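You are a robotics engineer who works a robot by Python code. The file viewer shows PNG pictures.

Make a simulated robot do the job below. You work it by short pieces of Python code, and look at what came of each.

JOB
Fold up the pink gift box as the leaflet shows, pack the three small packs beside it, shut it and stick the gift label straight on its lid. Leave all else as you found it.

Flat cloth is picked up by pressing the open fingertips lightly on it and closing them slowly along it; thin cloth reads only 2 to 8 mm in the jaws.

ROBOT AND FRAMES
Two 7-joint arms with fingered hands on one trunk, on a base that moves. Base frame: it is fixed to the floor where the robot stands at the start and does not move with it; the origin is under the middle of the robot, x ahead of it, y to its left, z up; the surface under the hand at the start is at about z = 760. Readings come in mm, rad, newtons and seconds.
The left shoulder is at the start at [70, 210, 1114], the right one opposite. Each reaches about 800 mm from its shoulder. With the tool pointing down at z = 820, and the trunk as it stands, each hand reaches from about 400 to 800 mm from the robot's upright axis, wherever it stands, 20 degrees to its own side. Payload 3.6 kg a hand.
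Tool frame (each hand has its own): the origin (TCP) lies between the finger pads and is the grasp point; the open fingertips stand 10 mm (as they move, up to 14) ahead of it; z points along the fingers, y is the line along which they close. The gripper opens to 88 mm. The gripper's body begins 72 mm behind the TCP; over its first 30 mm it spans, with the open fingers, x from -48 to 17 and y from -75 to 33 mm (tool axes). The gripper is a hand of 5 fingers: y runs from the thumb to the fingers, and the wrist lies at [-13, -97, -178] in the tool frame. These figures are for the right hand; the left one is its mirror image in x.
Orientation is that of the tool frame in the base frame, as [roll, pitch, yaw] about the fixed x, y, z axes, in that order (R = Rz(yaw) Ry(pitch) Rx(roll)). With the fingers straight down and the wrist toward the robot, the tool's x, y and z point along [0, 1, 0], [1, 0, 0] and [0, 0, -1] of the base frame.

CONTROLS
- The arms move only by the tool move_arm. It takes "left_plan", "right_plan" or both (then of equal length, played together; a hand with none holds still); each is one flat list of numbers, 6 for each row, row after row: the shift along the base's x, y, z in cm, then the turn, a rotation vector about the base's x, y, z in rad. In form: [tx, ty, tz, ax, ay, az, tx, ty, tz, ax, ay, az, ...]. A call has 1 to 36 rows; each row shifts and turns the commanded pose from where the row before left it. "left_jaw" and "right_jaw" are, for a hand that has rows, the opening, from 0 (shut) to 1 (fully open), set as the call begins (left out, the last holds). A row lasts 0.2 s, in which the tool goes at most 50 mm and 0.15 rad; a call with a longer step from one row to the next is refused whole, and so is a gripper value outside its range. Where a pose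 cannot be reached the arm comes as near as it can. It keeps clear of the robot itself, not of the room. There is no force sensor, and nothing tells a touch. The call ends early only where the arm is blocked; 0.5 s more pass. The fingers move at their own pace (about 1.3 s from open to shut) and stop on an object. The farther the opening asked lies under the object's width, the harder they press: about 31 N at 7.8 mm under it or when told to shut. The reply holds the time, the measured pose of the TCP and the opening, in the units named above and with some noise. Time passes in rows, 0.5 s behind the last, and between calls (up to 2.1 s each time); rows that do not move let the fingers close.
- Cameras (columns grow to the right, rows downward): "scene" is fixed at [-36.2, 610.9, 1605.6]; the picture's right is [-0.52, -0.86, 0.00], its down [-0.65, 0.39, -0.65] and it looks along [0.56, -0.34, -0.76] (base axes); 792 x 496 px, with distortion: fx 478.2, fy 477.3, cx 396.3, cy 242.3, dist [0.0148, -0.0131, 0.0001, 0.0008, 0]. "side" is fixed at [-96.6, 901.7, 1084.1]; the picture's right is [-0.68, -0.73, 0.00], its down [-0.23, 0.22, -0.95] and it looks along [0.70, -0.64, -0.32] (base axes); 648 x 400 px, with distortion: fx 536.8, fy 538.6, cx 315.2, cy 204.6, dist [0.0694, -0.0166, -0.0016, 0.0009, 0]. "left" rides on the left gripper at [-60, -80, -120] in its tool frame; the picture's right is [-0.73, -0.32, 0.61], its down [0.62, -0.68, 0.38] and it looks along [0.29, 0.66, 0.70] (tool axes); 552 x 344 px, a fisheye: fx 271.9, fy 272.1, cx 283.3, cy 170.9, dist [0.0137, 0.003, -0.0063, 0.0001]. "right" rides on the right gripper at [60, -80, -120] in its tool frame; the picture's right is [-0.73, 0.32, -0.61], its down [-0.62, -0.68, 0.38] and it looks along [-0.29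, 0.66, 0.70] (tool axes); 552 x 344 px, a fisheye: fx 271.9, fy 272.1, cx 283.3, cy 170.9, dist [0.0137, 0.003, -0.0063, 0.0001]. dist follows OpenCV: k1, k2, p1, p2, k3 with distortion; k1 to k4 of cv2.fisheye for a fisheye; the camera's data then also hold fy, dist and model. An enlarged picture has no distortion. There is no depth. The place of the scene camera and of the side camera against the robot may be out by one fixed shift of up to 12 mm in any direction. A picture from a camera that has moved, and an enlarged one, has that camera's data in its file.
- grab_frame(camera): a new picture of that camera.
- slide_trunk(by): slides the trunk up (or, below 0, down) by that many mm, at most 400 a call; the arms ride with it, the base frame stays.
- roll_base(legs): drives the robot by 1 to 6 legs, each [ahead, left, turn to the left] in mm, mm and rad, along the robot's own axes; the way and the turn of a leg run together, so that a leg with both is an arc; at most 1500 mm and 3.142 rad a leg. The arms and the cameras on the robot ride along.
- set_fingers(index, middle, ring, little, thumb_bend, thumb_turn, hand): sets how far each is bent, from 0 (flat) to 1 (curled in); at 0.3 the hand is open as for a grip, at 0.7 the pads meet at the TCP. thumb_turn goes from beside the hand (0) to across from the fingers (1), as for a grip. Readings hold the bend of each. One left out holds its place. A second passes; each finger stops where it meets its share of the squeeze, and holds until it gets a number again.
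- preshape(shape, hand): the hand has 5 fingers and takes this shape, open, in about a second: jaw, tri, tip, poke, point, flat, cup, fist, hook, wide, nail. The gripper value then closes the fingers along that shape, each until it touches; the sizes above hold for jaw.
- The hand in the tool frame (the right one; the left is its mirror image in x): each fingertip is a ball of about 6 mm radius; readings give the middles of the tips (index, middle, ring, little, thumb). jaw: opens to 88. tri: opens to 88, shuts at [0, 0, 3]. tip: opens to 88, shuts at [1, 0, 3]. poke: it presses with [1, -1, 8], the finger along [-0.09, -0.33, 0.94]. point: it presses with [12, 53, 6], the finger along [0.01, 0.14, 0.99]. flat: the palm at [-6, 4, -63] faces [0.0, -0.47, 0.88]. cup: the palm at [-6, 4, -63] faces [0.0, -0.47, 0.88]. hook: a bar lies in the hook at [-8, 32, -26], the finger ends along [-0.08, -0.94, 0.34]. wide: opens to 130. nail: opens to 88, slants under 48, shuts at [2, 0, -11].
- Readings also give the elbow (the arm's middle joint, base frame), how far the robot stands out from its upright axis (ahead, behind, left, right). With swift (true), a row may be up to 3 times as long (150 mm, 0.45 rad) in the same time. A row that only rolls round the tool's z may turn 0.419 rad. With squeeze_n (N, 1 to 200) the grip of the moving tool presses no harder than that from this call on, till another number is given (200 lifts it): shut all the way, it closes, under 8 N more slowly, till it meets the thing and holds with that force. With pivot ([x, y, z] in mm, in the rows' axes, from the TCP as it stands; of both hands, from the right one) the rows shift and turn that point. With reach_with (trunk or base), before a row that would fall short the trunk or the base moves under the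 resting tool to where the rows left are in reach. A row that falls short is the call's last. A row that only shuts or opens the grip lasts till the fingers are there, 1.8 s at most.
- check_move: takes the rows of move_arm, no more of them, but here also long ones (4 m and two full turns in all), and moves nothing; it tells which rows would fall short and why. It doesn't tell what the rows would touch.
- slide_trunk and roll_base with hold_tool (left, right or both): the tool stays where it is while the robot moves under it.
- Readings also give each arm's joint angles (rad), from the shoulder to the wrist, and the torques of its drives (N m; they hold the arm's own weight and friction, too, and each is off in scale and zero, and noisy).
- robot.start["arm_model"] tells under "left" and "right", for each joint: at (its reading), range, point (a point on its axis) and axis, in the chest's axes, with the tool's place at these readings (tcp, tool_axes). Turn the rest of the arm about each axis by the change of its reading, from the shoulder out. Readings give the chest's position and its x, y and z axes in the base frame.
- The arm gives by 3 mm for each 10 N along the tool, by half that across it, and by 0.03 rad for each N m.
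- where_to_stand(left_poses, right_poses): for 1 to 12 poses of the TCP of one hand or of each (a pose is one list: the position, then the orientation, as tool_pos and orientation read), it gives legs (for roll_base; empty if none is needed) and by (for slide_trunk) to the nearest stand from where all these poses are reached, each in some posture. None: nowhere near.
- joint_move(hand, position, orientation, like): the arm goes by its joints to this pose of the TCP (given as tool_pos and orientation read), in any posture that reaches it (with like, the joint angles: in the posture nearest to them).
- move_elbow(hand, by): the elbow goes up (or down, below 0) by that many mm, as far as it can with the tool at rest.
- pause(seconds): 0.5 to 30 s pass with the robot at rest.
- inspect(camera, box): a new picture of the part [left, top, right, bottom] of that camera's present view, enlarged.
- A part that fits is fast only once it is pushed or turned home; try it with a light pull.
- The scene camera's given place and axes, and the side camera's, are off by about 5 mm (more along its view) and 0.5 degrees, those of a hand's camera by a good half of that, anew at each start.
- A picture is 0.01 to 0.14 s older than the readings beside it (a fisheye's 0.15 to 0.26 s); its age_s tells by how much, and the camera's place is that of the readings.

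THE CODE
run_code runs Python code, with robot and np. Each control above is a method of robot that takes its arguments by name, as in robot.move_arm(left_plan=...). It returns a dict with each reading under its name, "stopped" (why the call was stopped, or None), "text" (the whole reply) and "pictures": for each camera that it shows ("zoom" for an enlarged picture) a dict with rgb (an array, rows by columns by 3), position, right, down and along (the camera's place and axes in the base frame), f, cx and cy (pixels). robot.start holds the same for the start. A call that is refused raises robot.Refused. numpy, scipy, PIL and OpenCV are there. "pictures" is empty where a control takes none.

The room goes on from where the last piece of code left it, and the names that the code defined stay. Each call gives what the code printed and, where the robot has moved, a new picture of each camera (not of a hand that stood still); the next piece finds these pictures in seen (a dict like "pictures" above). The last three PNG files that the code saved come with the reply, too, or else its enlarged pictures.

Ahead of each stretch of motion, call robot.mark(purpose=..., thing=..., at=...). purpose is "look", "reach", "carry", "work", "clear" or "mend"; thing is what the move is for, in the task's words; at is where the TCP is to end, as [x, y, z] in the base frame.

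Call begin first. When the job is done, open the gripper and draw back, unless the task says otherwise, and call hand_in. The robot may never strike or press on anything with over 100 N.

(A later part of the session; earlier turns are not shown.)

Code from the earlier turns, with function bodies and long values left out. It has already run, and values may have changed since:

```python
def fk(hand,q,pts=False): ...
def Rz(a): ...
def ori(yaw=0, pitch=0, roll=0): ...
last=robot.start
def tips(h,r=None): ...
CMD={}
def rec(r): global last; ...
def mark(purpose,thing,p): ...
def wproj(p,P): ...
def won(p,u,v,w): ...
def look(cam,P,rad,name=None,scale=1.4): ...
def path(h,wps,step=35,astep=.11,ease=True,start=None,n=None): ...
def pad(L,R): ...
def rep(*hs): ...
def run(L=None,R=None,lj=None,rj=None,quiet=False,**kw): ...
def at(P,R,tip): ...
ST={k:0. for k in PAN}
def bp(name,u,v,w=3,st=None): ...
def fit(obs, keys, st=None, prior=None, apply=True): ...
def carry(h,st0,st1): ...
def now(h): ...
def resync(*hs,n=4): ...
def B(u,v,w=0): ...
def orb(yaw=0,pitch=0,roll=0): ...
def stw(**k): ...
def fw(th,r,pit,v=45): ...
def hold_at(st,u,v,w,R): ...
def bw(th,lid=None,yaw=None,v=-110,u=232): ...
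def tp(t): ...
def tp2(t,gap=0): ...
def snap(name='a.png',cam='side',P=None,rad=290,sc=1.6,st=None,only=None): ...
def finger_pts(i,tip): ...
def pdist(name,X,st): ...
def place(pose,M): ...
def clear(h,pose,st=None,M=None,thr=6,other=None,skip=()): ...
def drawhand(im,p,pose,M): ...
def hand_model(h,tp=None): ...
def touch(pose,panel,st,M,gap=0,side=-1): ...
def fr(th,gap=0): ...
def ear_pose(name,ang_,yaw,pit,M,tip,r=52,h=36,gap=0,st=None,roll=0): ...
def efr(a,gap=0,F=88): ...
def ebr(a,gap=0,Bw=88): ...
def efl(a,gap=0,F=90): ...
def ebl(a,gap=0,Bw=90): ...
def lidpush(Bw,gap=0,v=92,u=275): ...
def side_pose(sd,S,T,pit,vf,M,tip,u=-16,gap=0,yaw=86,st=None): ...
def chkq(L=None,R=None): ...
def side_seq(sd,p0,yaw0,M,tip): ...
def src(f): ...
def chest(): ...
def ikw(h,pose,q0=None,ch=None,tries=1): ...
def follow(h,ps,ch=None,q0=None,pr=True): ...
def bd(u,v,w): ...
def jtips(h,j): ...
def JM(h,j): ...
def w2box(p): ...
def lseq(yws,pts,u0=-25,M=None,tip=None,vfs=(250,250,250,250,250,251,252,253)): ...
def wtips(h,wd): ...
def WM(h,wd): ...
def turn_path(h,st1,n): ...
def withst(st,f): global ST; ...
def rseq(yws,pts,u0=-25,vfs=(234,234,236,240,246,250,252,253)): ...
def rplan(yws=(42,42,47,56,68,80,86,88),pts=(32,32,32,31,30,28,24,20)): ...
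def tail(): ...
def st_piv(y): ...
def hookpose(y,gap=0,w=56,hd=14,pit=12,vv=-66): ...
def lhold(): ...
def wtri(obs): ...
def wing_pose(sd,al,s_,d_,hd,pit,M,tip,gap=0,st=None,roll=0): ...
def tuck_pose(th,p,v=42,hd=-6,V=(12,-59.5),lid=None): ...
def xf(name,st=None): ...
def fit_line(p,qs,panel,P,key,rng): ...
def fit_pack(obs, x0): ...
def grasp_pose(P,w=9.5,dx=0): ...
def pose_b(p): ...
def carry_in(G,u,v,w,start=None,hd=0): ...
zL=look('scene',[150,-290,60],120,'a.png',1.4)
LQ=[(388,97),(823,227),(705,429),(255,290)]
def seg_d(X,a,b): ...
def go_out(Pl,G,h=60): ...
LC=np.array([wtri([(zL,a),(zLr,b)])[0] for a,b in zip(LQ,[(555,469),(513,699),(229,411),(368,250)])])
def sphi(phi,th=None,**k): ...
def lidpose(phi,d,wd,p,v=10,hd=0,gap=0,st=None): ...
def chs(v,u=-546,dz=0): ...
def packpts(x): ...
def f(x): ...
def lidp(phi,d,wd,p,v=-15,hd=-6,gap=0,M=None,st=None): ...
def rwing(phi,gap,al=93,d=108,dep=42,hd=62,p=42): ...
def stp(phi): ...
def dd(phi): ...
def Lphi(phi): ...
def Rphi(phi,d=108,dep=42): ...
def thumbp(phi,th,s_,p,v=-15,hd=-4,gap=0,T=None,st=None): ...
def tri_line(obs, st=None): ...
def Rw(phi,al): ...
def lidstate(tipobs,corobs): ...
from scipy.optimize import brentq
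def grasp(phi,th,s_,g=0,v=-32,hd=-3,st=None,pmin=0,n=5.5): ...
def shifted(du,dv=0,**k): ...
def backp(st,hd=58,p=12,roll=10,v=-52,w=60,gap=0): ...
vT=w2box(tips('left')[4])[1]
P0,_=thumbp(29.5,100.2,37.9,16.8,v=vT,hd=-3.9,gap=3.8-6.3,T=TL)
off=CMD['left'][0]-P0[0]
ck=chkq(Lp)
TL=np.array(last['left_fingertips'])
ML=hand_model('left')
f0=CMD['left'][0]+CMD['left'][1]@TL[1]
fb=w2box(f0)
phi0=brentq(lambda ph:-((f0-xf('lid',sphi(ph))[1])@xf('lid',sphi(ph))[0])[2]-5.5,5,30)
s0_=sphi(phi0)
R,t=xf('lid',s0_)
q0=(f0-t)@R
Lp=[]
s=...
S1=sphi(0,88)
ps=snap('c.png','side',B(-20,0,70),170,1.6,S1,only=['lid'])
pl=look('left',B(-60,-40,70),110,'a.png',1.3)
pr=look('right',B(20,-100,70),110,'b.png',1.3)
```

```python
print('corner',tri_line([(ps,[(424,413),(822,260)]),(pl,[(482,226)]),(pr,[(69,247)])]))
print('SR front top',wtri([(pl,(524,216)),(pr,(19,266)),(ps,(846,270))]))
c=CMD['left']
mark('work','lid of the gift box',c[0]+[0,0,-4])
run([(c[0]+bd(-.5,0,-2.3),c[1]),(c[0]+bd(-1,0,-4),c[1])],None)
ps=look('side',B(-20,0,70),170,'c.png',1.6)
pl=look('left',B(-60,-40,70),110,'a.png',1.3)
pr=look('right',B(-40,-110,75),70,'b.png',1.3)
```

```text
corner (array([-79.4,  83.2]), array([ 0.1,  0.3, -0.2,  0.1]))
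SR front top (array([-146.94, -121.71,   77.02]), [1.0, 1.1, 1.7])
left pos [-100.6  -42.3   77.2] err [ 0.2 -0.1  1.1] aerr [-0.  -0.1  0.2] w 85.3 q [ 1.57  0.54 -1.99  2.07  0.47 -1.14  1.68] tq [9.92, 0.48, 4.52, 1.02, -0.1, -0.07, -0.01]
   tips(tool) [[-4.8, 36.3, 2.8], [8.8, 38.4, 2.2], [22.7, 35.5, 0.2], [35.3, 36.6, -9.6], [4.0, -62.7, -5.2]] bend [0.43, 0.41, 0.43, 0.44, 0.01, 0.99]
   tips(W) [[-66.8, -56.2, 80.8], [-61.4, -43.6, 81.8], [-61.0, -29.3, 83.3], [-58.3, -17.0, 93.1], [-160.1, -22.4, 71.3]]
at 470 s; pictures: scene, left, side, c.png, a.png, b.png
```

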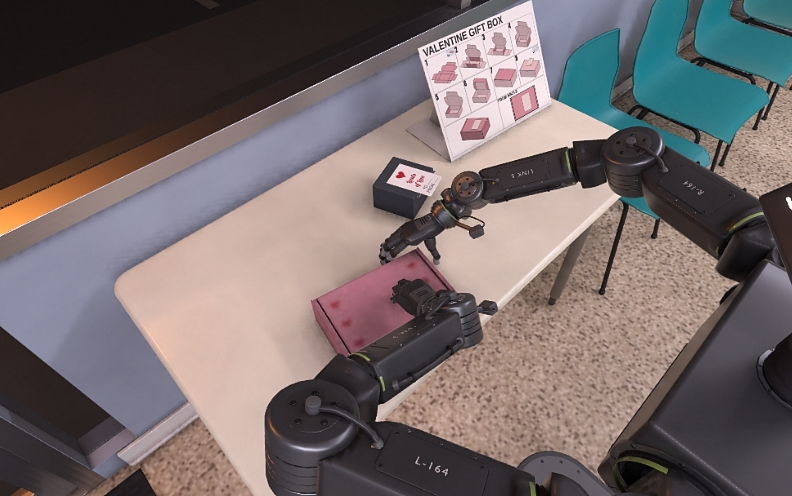

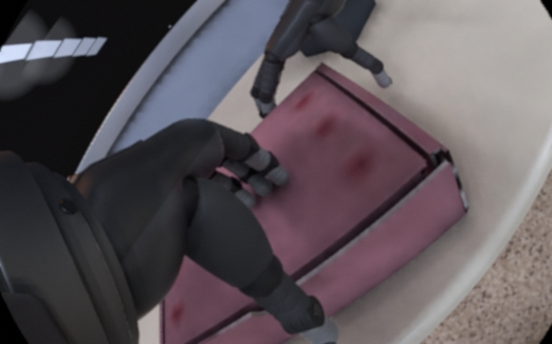

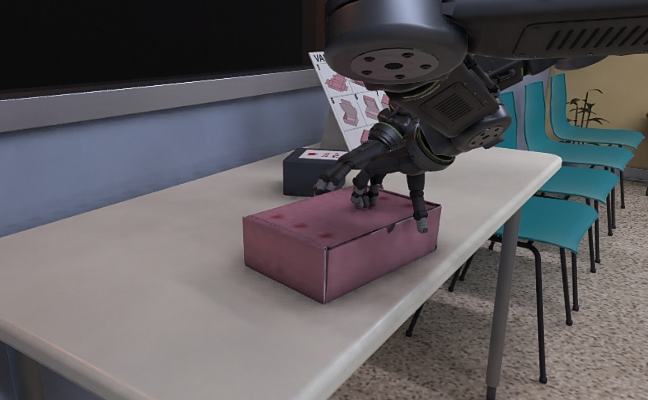

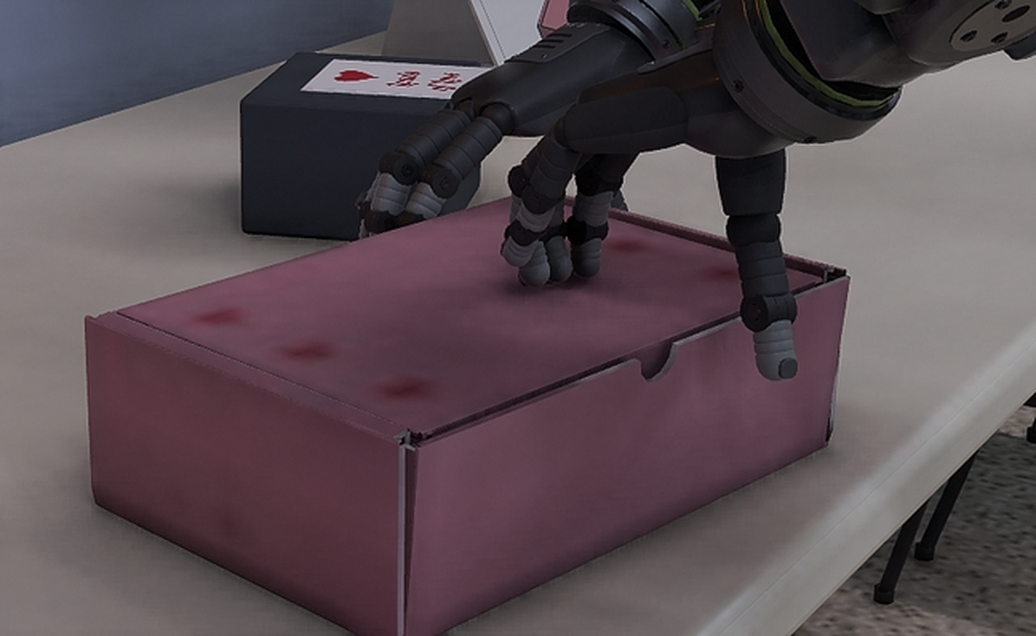

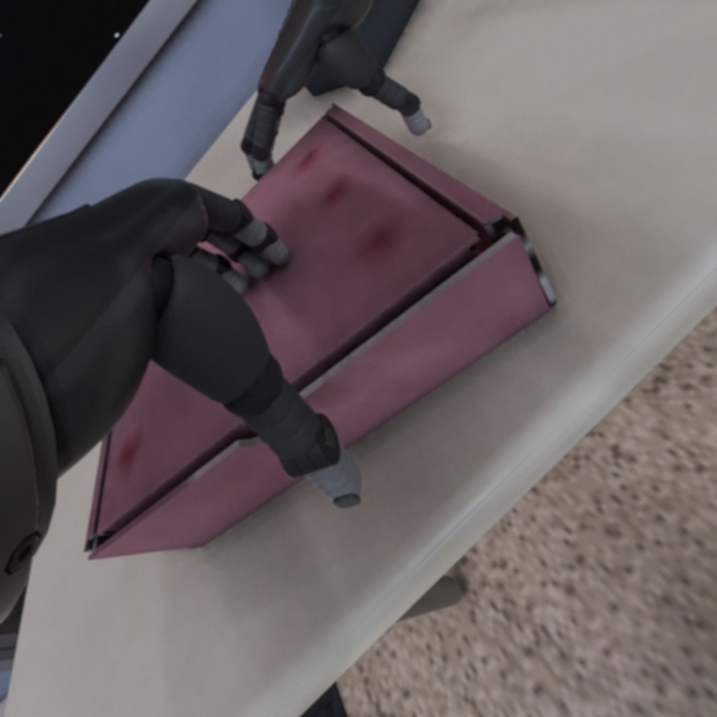

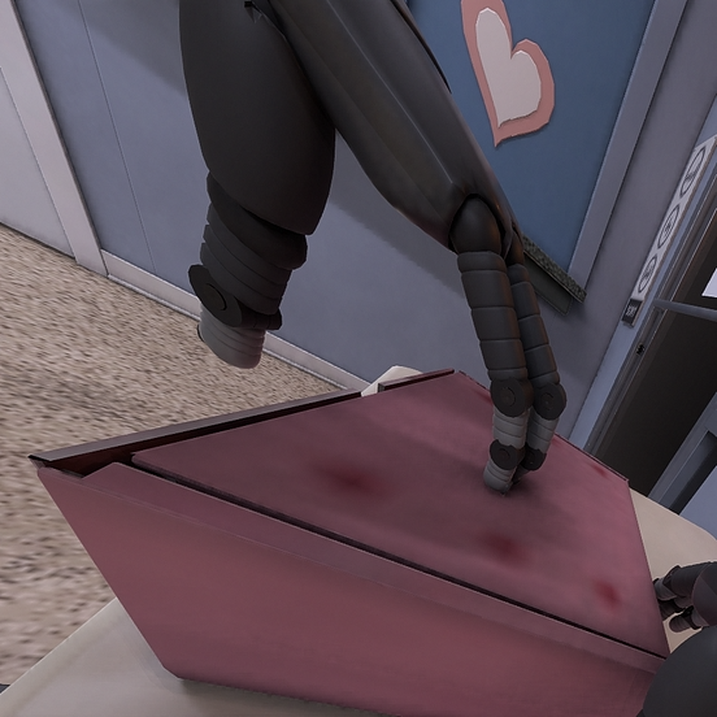

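```python
ST.update(lid=91,tuck=88,F=86.5)
nearm=(LC[1]+LC[2])/2;farm=(LC[0]+LC[3])/2;lax=farm-nearm;lax[2]=0;Llen=np.linalg.norm(lax);lax/=Llen;lh=np.degrees(np.arctan2(lax[1],lax[0]));print(nearm,Llen,lh)
c0=chest()[0];print(c0)
def best(h,pose,ch,n=12):
    o=[(e,m,q,ch[1]@fk(h,q,True)[2][3]+ch[0]) for e,m,q in ikw(h,pose,None,ch,n) if e<2]
    o.sort(key=lambda a:-a[1]);return o
for dz in (-80,-130,-180):
  ch=(c0+[0,0,dz],np.eye(3))
  for dl in (0,15,30):
    Gp=(nearm+lax*9,ori(lh+dl,64))
    Pp=(B(-45,-19,108),Rz(ST['yaw'])@ori(dl,74))
    print(dz,dl);follow('right',[(np.array([20,-260,110.]),ori(lh+dl,45)),Gp,(np.array([0,-200,140.]),ori(5+dl,70)),Pp],ch)
```

```text
[ 110.93 -318.49   76.58] 113.80796250328324 21.737921230447355
[-593.29  -71.74  357.13]
-80 0
e=0 m=0.59 q=[1.53, 1.06, -1.89, 1.92, -0.42, -0.52, 1.97] el=[-353. -538.  262.]
e=3 m=0.02 q=[1.16, 0.84, -1.61, 1.26, -1.57, -0.6, 2.98] el=[-317. -492.  187.]
e=0 m=0.31 q=[0.9, 0.81, -1.34, 2.0, -0.88, -1.11, 1.78] el=[-339. -485.  138.]
e=0 m=0.30 q=[0.22, -0.07, -0.96, 1.76, -1.65, -1.11, 1.32] el=[-441. -238.  -16.]
-80 15
e=0 m=0.75 q=[1.18, 1.1, -1.42, 1.77, -0.62, -0.03, 1.99] el=[-370. -543.  218.]
e=0 m=0.79 q=[0.78, 0.62, -0.66, 0.96, -0.26, 0.62, 1.15] el=[-325. -446.  109.]
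e=0 m=0.55 q=[0.26, 0.47, -0.39, 1.97, -0.49, -0.23, 1.0] el=[-427. -413.   15.]
e=0 m=0.45 q=[0.17, 0.05, -0.88, 1.91, -1.53, -0.81, 1.36] el=[-456. -276.  -23.]
-80 30
e=0 m=0.97 q=[1.16, 1.04, -1.35, 1.54, -0.25, 0.4, 1.56] el=[-357. -533.  211.]
e=1 m=0.17 q=[1.15, 0.43, -1.14, 0.21, 0.01, 1.24, 1.15] el=[-256. -387.  169.]
e=0 m=0.67 q=[0.38, 0.68, -0.5, 1.85, 0.19, 0.05, 0.61] el=[-409. -465.   57.]
e=0 m=0.18 q=[-0.13, -0.22, -0.46, 1.98, -0.51, -0.02, 0.23] el=[-536. -203.  -20.]
-130 0
e=0 m=0.54 q=[1.76, 1.08, -2.0, 1.97, -0.23, -0.51, 1.88] el=[-357. -541.  246.]
e=0 m=0.07 q=[1.23, 0.9, -1.57, 1.36, -1.51, -0.5, 2.93] el=[-323. -505.  157.]
e=0 m=0.30 q=[0.99, 0.83, -1.29, 2.09, -0.72, -1.11, 1.67] el=[-331. -491.  109.]
e=0 m=0.29 q=[0.29, -0.1, -0.96, 1.86, -1.54, -1.12, 1.14] el=[-423. -230.  -59.]
-130 15
e=0 m=0.70 q=[1.53, 1.12, -1.72, 1.81, -0.52, -0.06, 2.04] el=[-367. -548.  217.]
e=0 m=0.90 q=[0.86, 0.72, -0.77, 1.1, -0.18, 0.51, 1.21] el=[-327. -470.   84.]
e=0 m=0.47 q=[0.42, 0.62, -0.5, 2.05, -0.45, -0.4, 1.12] el=[-397. -450.    2.]
e=0 m=0.46 q=[0.27, 0.06, -0.92, 2.01, -1.32, -0.89, 1.15] el=[-425. -277.  -64.]
-130 30
e=0 m=0.92 q=[1.35, 1.07, -1.46, 1.59, -0.29, 0.39, 1.71] el=[-357. -539.  192.]
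e=0 m=0.40 q=[1.14, 0.62, -1.13, 0.62, -0.0, 1.02, 1.23] el=[-279. -441.  128.]
e=0 m=0.59 q=[0.92, 1.0, -1.14, 1.93, 1.87, 0.39, -0.69] el=[-368. -527.  122.]
e=0 m=0.32 q=[0.74, 0.44, -1.31, 2.09, 2.12, 1.09, -1.64] el=[-325. -388.   18.]
-180 0
e=0 m=0.43 q=[2.0, 1.06, -2.14, 1.99, -0.05, -0.48, 1.84] el=[-363. -539.  235.]
e=0 m=0.22 q=[1.16, 0.93, -1.31, 1.44, -1.45, -0.31, 2.78] el=[-333. -512.  102.]
e=0 m=0.32 q=[1.0, 0.82, -1.15, 2.14, -0.57, -1.09, 1.51] el=[-326. -489.   64.]
e=0 m=0.26 q=[0.36, -0.14, -0.95, 1.94, -1.43, -1.14, 0.97] el=[-402. -217.  -97.]
-180 15
e=0 m=0.59 q=[1.86, 1.11, -1.97, 1.83, -0.41, -0.05, 2.08] el=[-369. -547.  212.]
e=41 m=0.02 q=[1.29, 0.96, -1.48, 1.46, -1.57, -0.32, 2.98] el=[-332. -518.  125.]
e=0 m=0.41 q=[1.31, 1.0, -1.49, 2.1, -0.66, -0.82, 1.94] el=[-342. -526.  130.]
e=0 m=0.30 q=[0.5, 0.11, -1.02, 2.09, -1.11, -1.11, 1.04] el=[-364. -293.  -85.]
-180 30
e=0 m=0.90 q=[1.54, 1.09, -1.56, 1.61, -0.34, 0.4, 1.87] el=[-357. -541.  172.]
e=0 m=0.50 q=[1.21, 0.7, -1.16, 0.77, -0.0, 0.91, 1.32] el=[-286. -462.   99.]
e=0 m=0.53 q=[0.68, 0.85, -0.65, 1.98, -0.21, -0.17, 1.27] el=[-373. -503.   24.]
e=0 m=0.34 q=[0.44, 0.23, -0.9, 2.18, -0.87, -0.81, 1.04] el=[-378. -330.  -89.]
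at 470 s; pictures: none, as the robot has not moved
```

```python
mark('work','front wall of the gift box',CMD['left'][0])
r=rec(robot.set_fingers(thumb_bend=0.43,hand='left'));rep()
print(w2box(tips('left')[4]))
ps=look('side',B(-20,0,70),170,'c.png',1.6)
pl=look('left',B(-60,-40,70),110,'a.png',1.3)
pr=look('right',B(-40,-110,75),70,'b.png',1.3)
```

```text
left pos [-100.5  -42.1   77.2] err [0.3 0.1 1.1] aerr [-0.  -0.1  0.2] w 55.4 q [ 1.57  0.54 -1.99  2.07  0.46 -1.14  1.68] tq [11.2, -0.51, 5.81, 1.16, -0.48, 0.0, 0.09]
   tips(tool) [[-4.8, 36.3, 2.8], [9.7, 37.8, 2.9], [22.7, 35.5, 0.2], [35.3, 36.6, -9.6], [-0.8, -33.5, 2.4]] bend [0.43, 0.41, 0.43, 0.44, 0.46, 0.99]
   tips(W) [[-66.7, -56.0, 80.8], [-61.6, -42.4, 81.0], [-60.9, -29.1, 83.3], [-58.3, -16.8, 93.1], [-132.2, -34.6, 69.0]]
right pos [   8.9 -131.3   41. ] err [0.6 0.8 0.2] aerr [ 0.  -0.1 -0.3] w 106.6 q [ 1.45  0.51 -1.96  1.17 -0.48  0.51  2.05] tq [15.0, -0.98, 5.37, -1.43, 0.41, 0.01, 0.06]
   tips(tool) [[4.6, 58.3, -2.2], [-8.5, 58.8, -2.9], [-22.8, 59.3, -5.4], [-36.1, 55.4, -20.9], [-0.1, -57.4, -3.6]] bend [0.25, 0.24, 0.23, 0.17, 0.0, 1.0]
   tips(W) [[33.9, -81.2, 57.9], [45.5, -87.1, 56.4], [58.3, -94.1, 56.5], [68.4, -108.1, 68.1], [-19.4, -180.3, 30.7]]
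[-83.92 -34.32  68.98]
at 471 s; pictures: scene, left, side, c.png, a.png, b.png
```

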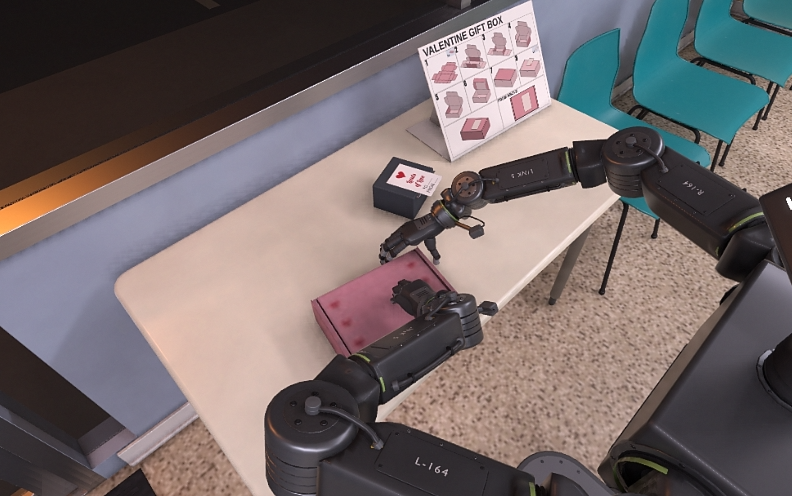

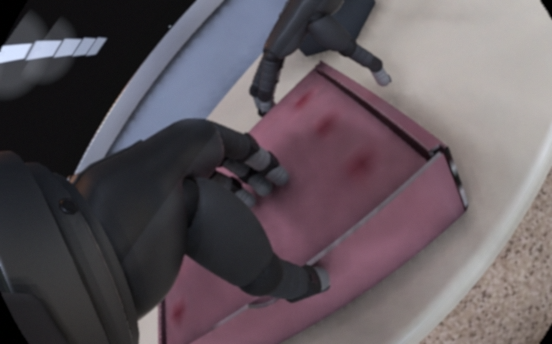

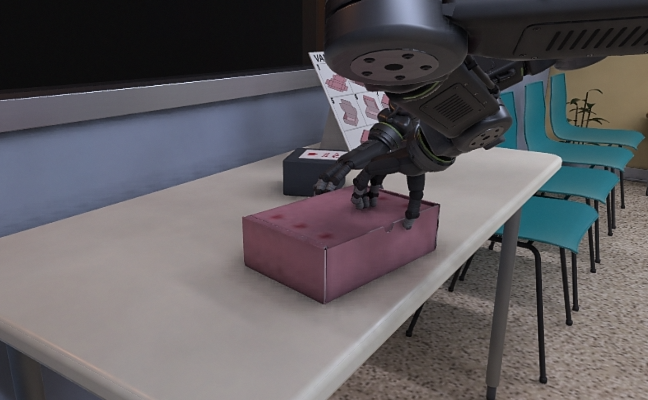

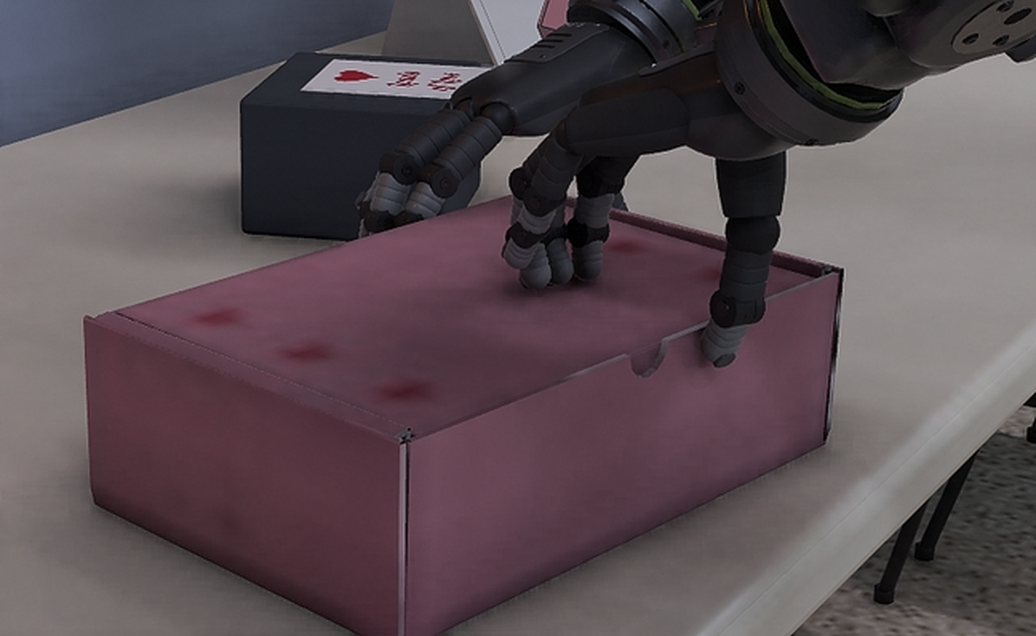

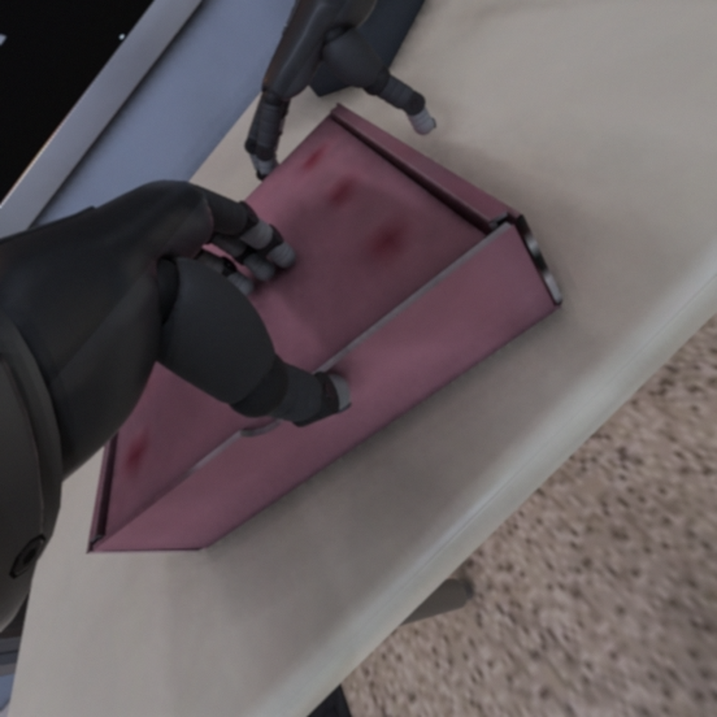

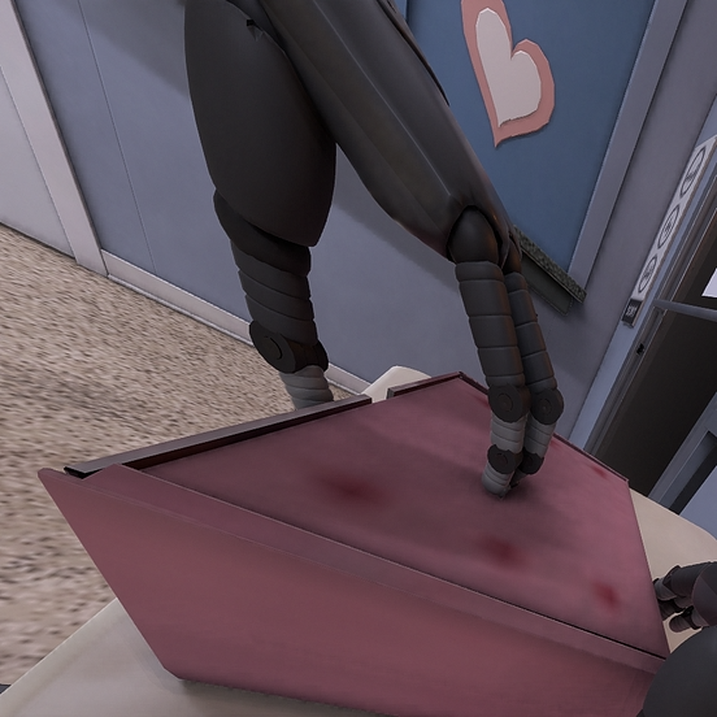

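```python
ST.update(lid=91.5,tuck=88,F=90.5)
ML=hand_model('left');MR=hand_model('right')
cl=CMD['left'];cr=CMD['right']
LW=(np.array([-15,175,150.]),ori(-45,28))
Lp=[(cl[0]+bd(-5,0,6),cl[1])]+path('left',[(cl[0]+bd(-10,15,45),cl[1]),(np.array([-60,80,150.]),ori(-30,20)),LW],step=36,start=(cl[0]+bd(-5,0,6),cl[1]))
RM=(np.array([30,-275,110.]),ori(44,42))
Rp=[(cr[0]+bd(6,-5,3),cr[1])]+path('right',[(cr[0]+bd(12,-40,38),cr[1]),RM],step=30,start=(cr[0]+bd(6,-5,3),cr[1]))
print(len(Lp),len(Rp),chkq(Lp,Rp))
for l,r_ in zip(*pad(Lp,Rp)): print(l[0].round(0),clear('left',l,None,ML,8,(r_,MR)),'|',r_[0].round(0),clear('right',r_,None,MR,8))
for dl in (5,10,15):
    Gp=(nearm+lax*9,ori(lh+dl,64));Pp=(B(-45,-19,108),Rz(ST['yaw'])@ori(dl,74))
    print(dl,chkq(None,Rp+path('right',[Gp],start=RM)))
    for dz in (0,-40,-80):
        print(dz);follow('right',[RM,Gp,(np.array([0,-200,140.]),ori(5+dl,70)),Pp],(c0+[0,0,dz],np.eye(3)))
```

```text
10 10 every row is in reach
[-106.  -41.   82.] F:thumb3:1 lid:index3:4 lid:middle3:4 lid:ring3:6 tuck:thumb3:6 | [  13. -138.   44.] B:index2:3 B:index3:4 lid:index2:6 lid:index3:8
[-107.  -35.   98.]  | [  13. -148.   54.] B:index3:6 B:index2:7
[-105.  -19.  123.]  | [  12. -168.   73.] 
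[-91.  11. 131.]  | [  14. -185.   82.] 
[-78.  40. 139.]  | [  17. -201.   87.] 
[-65.  70. 147.]  | [  20. -218.   92.] 
[-51. 100. 150.]  | [  23. -234.   97.] 
[-36. 130. 150.]  | [  26. -250.  102.] 
[-22. 160. 150.]  | [  29. -267.  107.] 
[-15. 175. 150.]  | [  30. -275.  110.] 
5 every row is in reach
0
e=0 m=1.04 q=[1.06, 0.99, -1.4, 1.47, 0.06, 0.28, 1.19] el=[-356. -524.  267.]
e=0 m=0.82 q=[0.73, 0.57, -0.84, 0.86, 0.31, 0.59, 0.6] el=[-330. -430.  170.]
e=0 m=0.70 q=[0.4, 0.64, -0.86, 1.81, 1.84, 0.69, -1.23] el=[-407. -448.  125.]
e=0 m=0.32 q=[0.19, 0.01, -0.99, 1.59, 1.39, 1.1, -1.51] el=[-451. -262.   59.]
-40
e=0 m=0.97 q=[1.08, 1.03, -1.32, 1.55, -0.31, 0.25, 1.59] el=[-361. -532.  237.]
e=0 m=0.96 q=[0.69, 0.61, -0.71, 1.04, 0.14, 0.45, 0.73] el=[-341. -443.  129.]
e=0 m=0.60 q=[0.39, 0.63, -0.76, 1.92, 2.02, 0.64, -1.44] el=[-407. -447.   84.]
e=0 m=0.32 q=[0.23, 0.02, -1.0, 1.71, 1.49, 1.1, -1.66] el=[-440. -266.   22.]
-80
e=0 m=0.91 q=[1.25, 1.07, -1.45, 1.6, -0.35, 0.23, 1.72] el=[-360. -539.  226.]
e=0 m=1.03 q=[0.67, 0.63, -0.59, 1.16, -0.13, 0.35, 0.97] el=[-346. -450.   90.]
e=0 m=0.51 q=[0.19, 0.26, -0.31, 2.0, -0.55, -0.33, 0.79] el=[-440. -353.  -11.]
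e=0 m=0.35 q=[0.17, -0.05, -0.91, 1.82, -1.65, -0.98, 1.34] el=[-455. -245.  -20.]
10 every row is in reach
0
e=0 m=1.04 q=[1.06, 0.99, -1.4, 1.47, 0.06, 0.28, 1.19] el=[-356. -524.  267.]
e=0 m=0.69 q=[0.82, 0.56, -0.98, 0.73, 0.3, 0.73, 0.7] el=[-314. -427.  184.]
e=0 m=0.71 q=[0.42, 0.69, -0.88, 1.8, 1.78, 0.62, -1.1] el=[-405. -461.  135.]
e=0 m=0.33 q=[0.25, 0.1, -1.06, 1.64, 1.48, 1.09, -1.49] el=[-435. -289.   62.]
-40
e=0 m=0.97 q=[1.08, 1.03, -1.32, 1.55, -0.31, 0.25, 1.59] el=[-361. -532.  237.]
e=0 m=0.84 q=[0.74, 0.59, -0.71, 0.93, -0.03, 0.58, 0.9] el=[-331. -439.  136.]
e=0 m=0.61 q=[0.14, 0.24, -0.25, 1.9, -0.39, -0.12, 0.65] el=[-457. -350.   24.]
e=0 m=0.40 q=[0.12, 0.0, -0.89, 1.76, -1.73, -0.88, 1.52] el=[-469. -261.   15.]
-80
e=0 m=0.91 q=[1.25, 1.07, -1.45, 1.6, -0.35, 0.23, 1.72] el=[-360. -539.  226.]
e=0 m=0.94 q=[0.79, 0.69, -0.79, 1.07, 0.07, 0.47, 0.91] el=[-334. -462.  115.]
e=0 m=0.53 q=[0.21, 0.33, -0.31, 1.99, -0.38, -0.27, 0.72] el=[-437. -373.   -4.]
e=0 m=0.40 q=[0.17, -0.0, -0.9, 1.86, -1.59, -0.89, 1.35] el=[-456. -260.  -22.]
15 every row is in reach
0
e=0 m=1.04 q=[1.06, 0.99, -1.4, 1.47, 0.06, 0.28, 1.19] el=[-356. -524.  267.]
e=0 m=0.50 q=[0.91, 0.51, -1.1, 0.54, 0.28, 0.9, 0.81] el=[-296. -412.  197.]
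e=0 m=0.73 q=[0.55, 0.78, -1.04, 1.78, 1.73, 0.65, -0.91] el=[-390. -481.  164.]
e=0 m=0.32 q=[0.32, 0.19, -1.15, 1.68, 1.57, 1.09, -1.45] el=[-416. -316.   71.]
-40
e=0 m=0.97 q=[1.08, 1.03, -1.32, 1.55, -0.31, 0.25, 1.59] el=[-361. -532.  237.]
e=0 m=0.69 q=[0.82, 0.59, -0.81, 0.8, -0.03, 0.72, 0.96] el=[-316. -436.  151.]
e=0 m=0.63 q=[0.17, 0.35, -0.3, 1.88, -0.33, -0.07, 0.72] el=[-449. -380.   35.]
e=0 m=0.40 q=[0.07, 0.0, -0.81, 1.8, -1.76, -0.72, 1.57] el=[-485. -263.   12.]
-80
e=0 m=0.91 q=[1.25, 1.07, -1.45, 1.6, -0.35, 0.23, 1.72] el=[-360. -539.  226.]
e=0 m=0.80 q=[0.83, 0.66, -0.81, 0.96, -0.05, 0.61, 1.04] el=[-323. -456.  121.]
e=0 m=0.55 q=[0.25, 0.44, -0.36, 1.97, -0.38, -0.21, 0.87] el=[-429. -406.   11.]
e=0 m=0.45 q=[0.17, 0.05, -0.88, 1.91, -1.53, -0.81, 1.36] el=[-456. -276.  -23.]
at 471 s; pictures: scene, side
```

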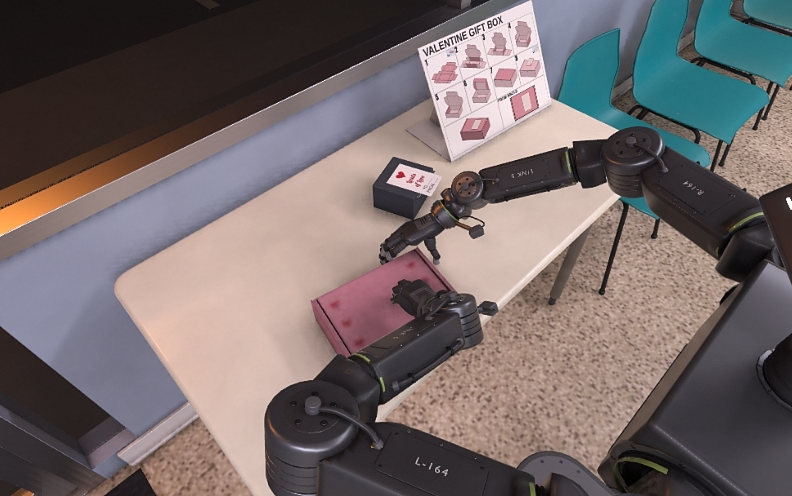

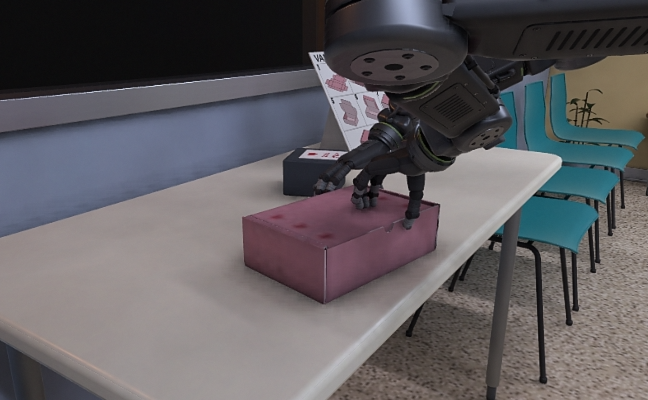

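```python
l1=(cl[0]+bd(-7,0,4.5),cl[1])
Lp=[l1]+path('left',[(cl[0]+bd(-12,10,45),cl[1]),(np.array([-60,80,150.]),ori(-30,20)),LW],step=36,start=l1)
RM=(np.array([22,-310,105.]),ori(36,46))
r1=(cr[0]+bd(6,-5,3),cr[1])
Rp=[r1]+path('right',[(cr[0]+bd(12,-40,38),cr[1]),RM],step=32,astep=.12,start=r1)
ck=chkq(Lp,Rp);print(len(Lp),len(Rp),ck)
if ck.startswith('every'):
    mark('clear','gift box',LW[0])
    run(Lp,Rp,quiet=True)
    mark('reach','gift label',nearm+lax*9)
    r=rec(robot.preshape(shape='tri',hand='right'))
    resync(n=3);rep()
    ps=look('side',B(-10,0,60),170,'c.png',1.6)
    pc=look('scene',B(0,0,70),170,'a.png',1.4)
    pr=look('right',nearm+lax*20,95,'b.png',1.3)
```

```text
10 10 every row is in reach
left pos [-14.5 174.2 149.5] err [-0.4 -0.2 -1.8] aerr [ 0. -0. -0.] w 58.3 q [ 2.04  1.03 -2.52  1.68  0.55  0.29  1.07] tq [10.47, -3.94, 6.15, -0.53, 0.17, 0.32, 0.03]
   tips(tool) [[-4.8, 36.3, 2.8], [9.3, 35.8, 3.0], [23.9, 35.8, 0.1], [35.3, 36.6, -9.6], [-0.9, -37.6, 1.8]] bend [0.43, 0.43, 0.43, 0.44, 0.43, 0.99]
   tips(W) [[5.7, 147.3, 164.1], [15.4, 157.5, 163.7], [24.7, 168.8, 166.3], [30.0, 179.6, 175.2], [-38.0, 196.5, 130.3]]
right pos [  22.  -309.7  103.5] err [ 1.  -0.6 -1.7] aerr [ 0.   0.  -0.1] w 86.6 q [ 0.66  1.01 -0.92  1.55 -0.23  0.2   1.34] tq [9.85, 6.1, 5.81, 1.28, 0.25, 0.27, 0.07]
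   tips(tool) [[8.2, 50.1, 1.9], [-8.2, 49.9, 2.4], [-20.7, -6.0, -41.4], [-30.7, -6.2, -45.9], [0.5, -49.9, 1.2]] bend [0.3, 0.3, 0.92, 0.92, 0.29, 0.97]
   tips(W) [[46.5, -281.8, 138.2], [56.3, -295.0, 137.7], [6.6, -346.3, 128.0], [9.8, -356.4, 130.9], [-5.7, -329.0, 66.8]]
at 474 s; pictures: scene, right, left, side, c.png, a.png, b.png
```

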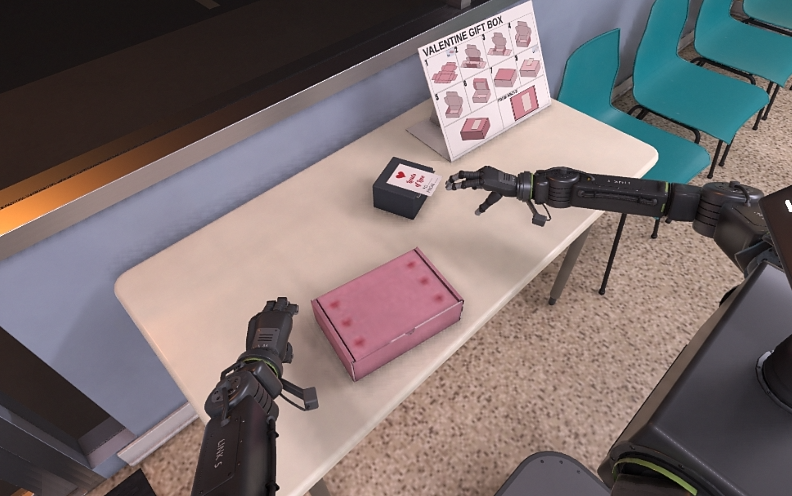

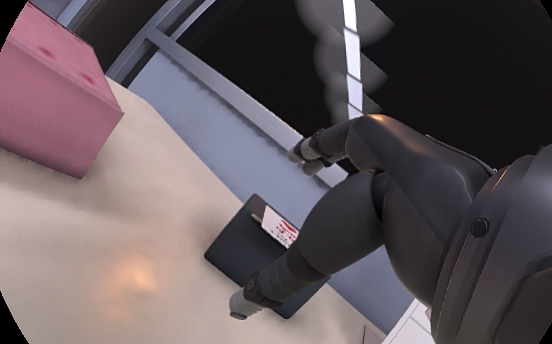

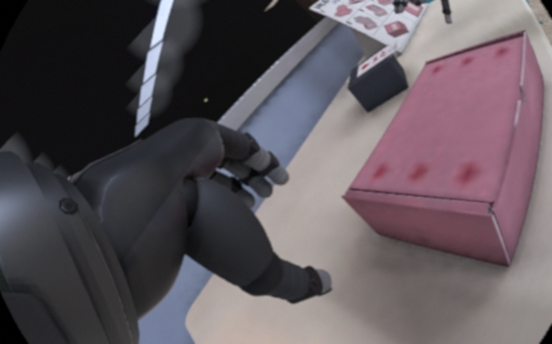

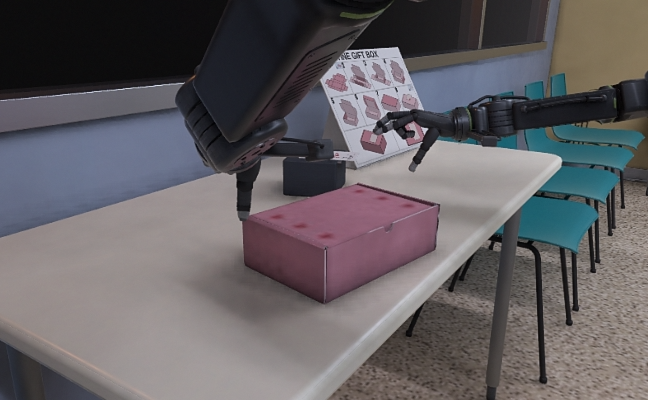

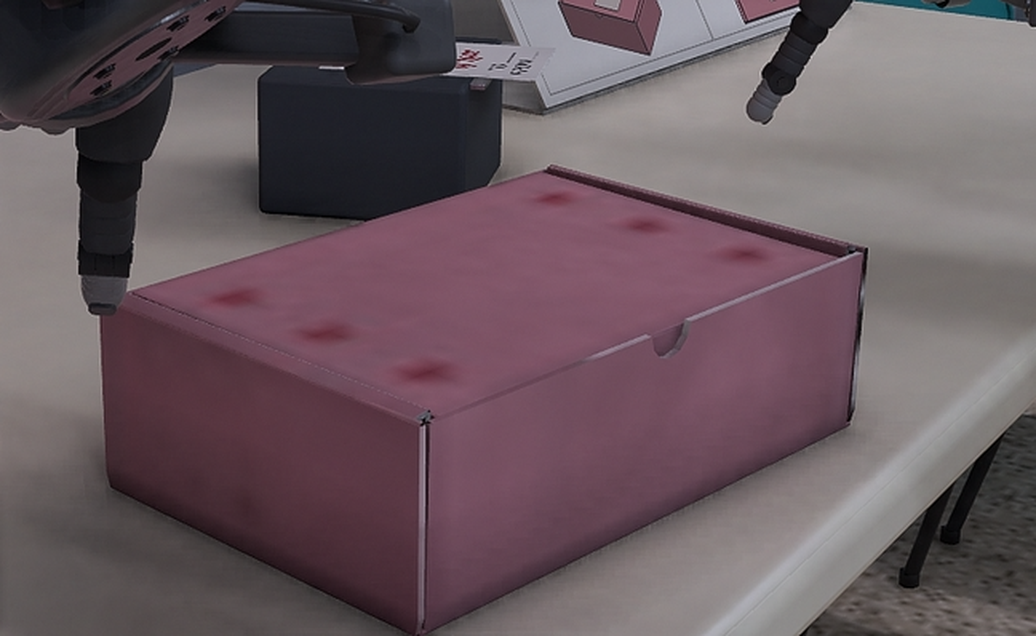

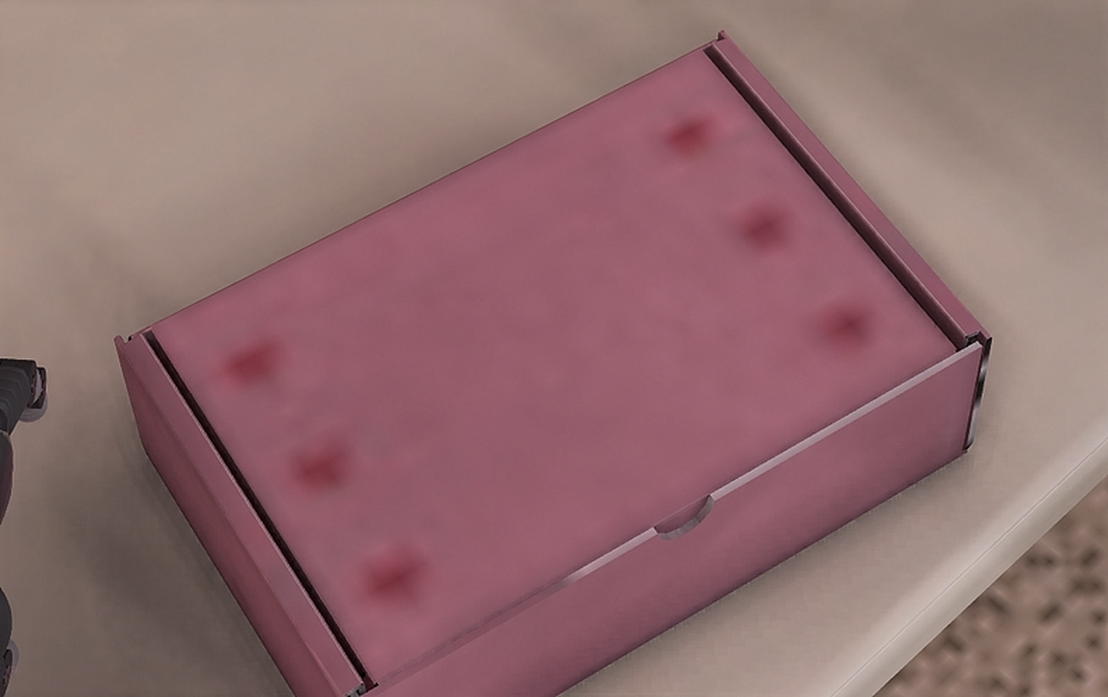

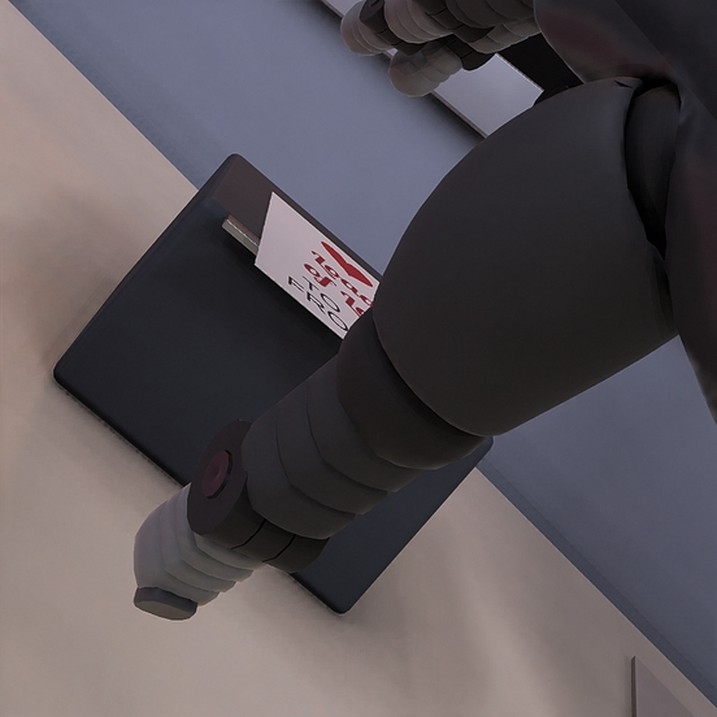

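```python
fit([(pc,(115,339),'SL',(80,197,0)),(pc,(724,31),'SR',(80,-197,3)),(pc,(992,337),'SR',(-80,-197,0)),(pc,(653,527),'F',(-151,11,1.5)),(pc,(713,495),'F',(-151,-11,1.5)),(pc,(965,452),'SR',(-80,-121.5,0)),
     (ps,(108,484),'SL',(80,121.5,0)),(ps,(868,248),'SR',(-80,-197,0)),(ps,(688,320),'F',(-151,-11,1.5)),(ps,(648,336),'F',(-151,11,1.5)),(ps,(420,424),'SL',(-80,197,0))],['u','v','yaw'])
for q in [(152,329),(703,48),(958,349),(373,683)]: print(w2box(won(pc,*q,76.5)).round(1))
zS=look('scene',nearm+lax*45,90,'a.png',1.4)
print('near-left',wtri([(pr,(254,264)),(zL,LQ[2])]),wtri([(pr,(254,264)),(zL,LQ[2]),(ps,(535,82))]),'far-left',wtri([(pr,(272,192)),(zL,LQ[3])]))
print(wproj(pr,LC).round(0))
zD=look('side',nearm+lax*15,55,'b.png',1.4)
print('bar end on w=75',won(pr,222,218,75),won(pr,229,215,75.5))
```

```text
{'u': -41.1, 'v': -16.8, 'yaw': -11.2} res [1.9 2.  1.  2.2 2.  2.1 0.6 2.5 0.8 0.8 2.7]
[ 75.9 112.1  76.5]
[  77.5 -113.    76.5]
[ -77.7 -112.2   76.5]
[-78.  112.6  76.5]
near-left (array([  97.14, -283.76,   76.86]), [0.0, 0.0]) (array([  97.98, -283.67,   76.14]), [0.6, 0.7, 0.8]) far-left (array([ 203.12, -241.77,   77.06]), [0.2, 0.2])
[[413. 313.]
 [463. 442.]
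 [252. 265.]
 [270. 192.]]
bar end on w=75 [ 117.27 -261.78   75.  ] [ 124.77 -260.36   75.5 ]
at 474 s; pictures: a.png, b.png
```

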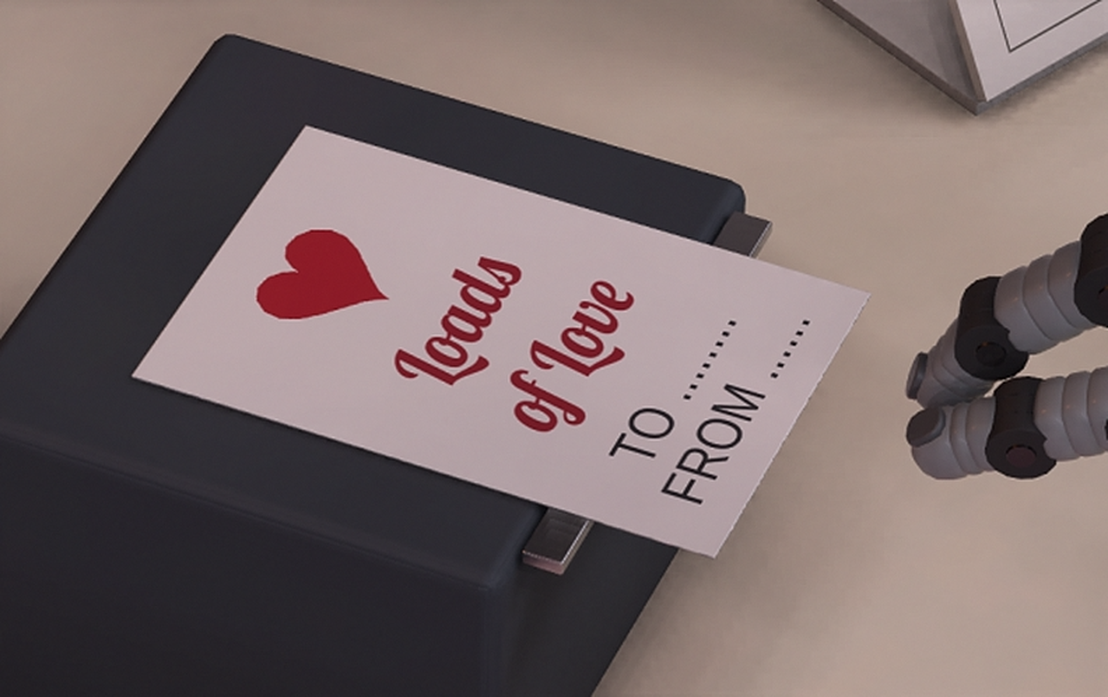

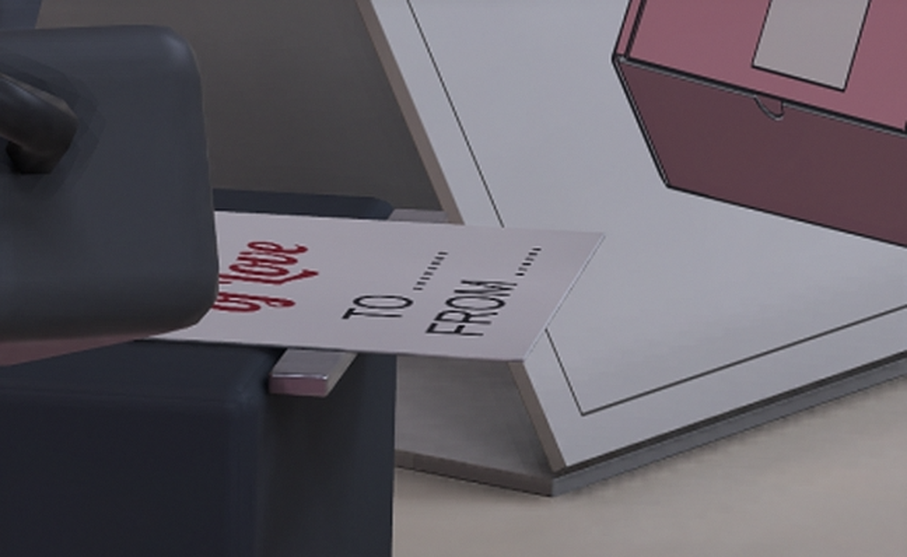

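```python
ST.update(lid=91,F=90.5)
dl=8
GR=ori(lh+dl,64);hdv=np.array([np.cos(np.radians(lh+dl)),np.sin(np.radians(lh+dl)),0])
GP=(np.r_[(nearm+lax*9.8)[:2],78.4],GR)
pre=(GP[0]-hdv*26,GR)
Rp=path('right',[(GP[0]-hdv*55+[0,0,5],ori(lh+dl,60)),pre],step=20,astep=.07)
Pp=(B(-45,-19,108),Rz(ST['yaw'])@ori(dl,74))
carry_=path('right',[(GP[0]-hdv*40+[0,0,35],GR),(np.array([-30,-200,150.]),ori(14,70)),(Pp[0]+[0,0,35],Pp[1]),Pp],start=GP)
print(len(Rp),chkq(None,Rp+[GP]+carry_))
MT=hand_model('right',[[8,21,3],[-8,21,3],[-20.7,-6,-41.4],[-30.7,-6.2,-45.9],[0,-22,3]])
print([clear('right',p,None,MT,22) for p in Rp+[GP]])
ck=chkq(None,Rp+[GP])
if ck.startswith('every'):
    mark('reach','gift label',GP[0])
    run(None,Rp,rj=32/88,quiet=True)
    resync('right',n=3);rep('right');print(CMD['right'][0]-pre[0])
    pr=look('right',nearm+lax*5,60,'b.png',1.3)
    zD=look('side',nearm-lax*10,70,'a.png',1.4)
```

```text
7 every row is in reach
['', '', '', '', '', '', 'table:wrist:21', 'table:wrist:21']
right pos [  98.6 -328.2   79.5] err [ 0.9 -1.3 -1.2] aerr [-0.   0.1 -0.1] w 32.7 q [ 0.59  0.54 -0.5   0.95 -0.2   0.61  0.92] tq [12.29, 3.84, 3.66, 2.87, 0.42, 0.57, 0.01]
   tips(tool) [[7.1, 20.8, 2.9], [-6.4, 22.5, 2.9], [-21.2, -6.4, -47.4], [-30.4, -7.7, -52.2], [-0.1, -21.8, 2.0]] bend [0.56, 0.56, 0.95, 0.96, 0.54, 1.0]
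   tips(W) [[105.3, -316.3, 97.0], [112.6, -327.7, 98.5], [69.4, -368.9, 94.5], [69.6, -379.4, 95.5], [91.9, -332.1, 59.1]]
[0.21 0.81 2.31]
at 477 s; pictures: scene, right, side, b.png, a.png
```

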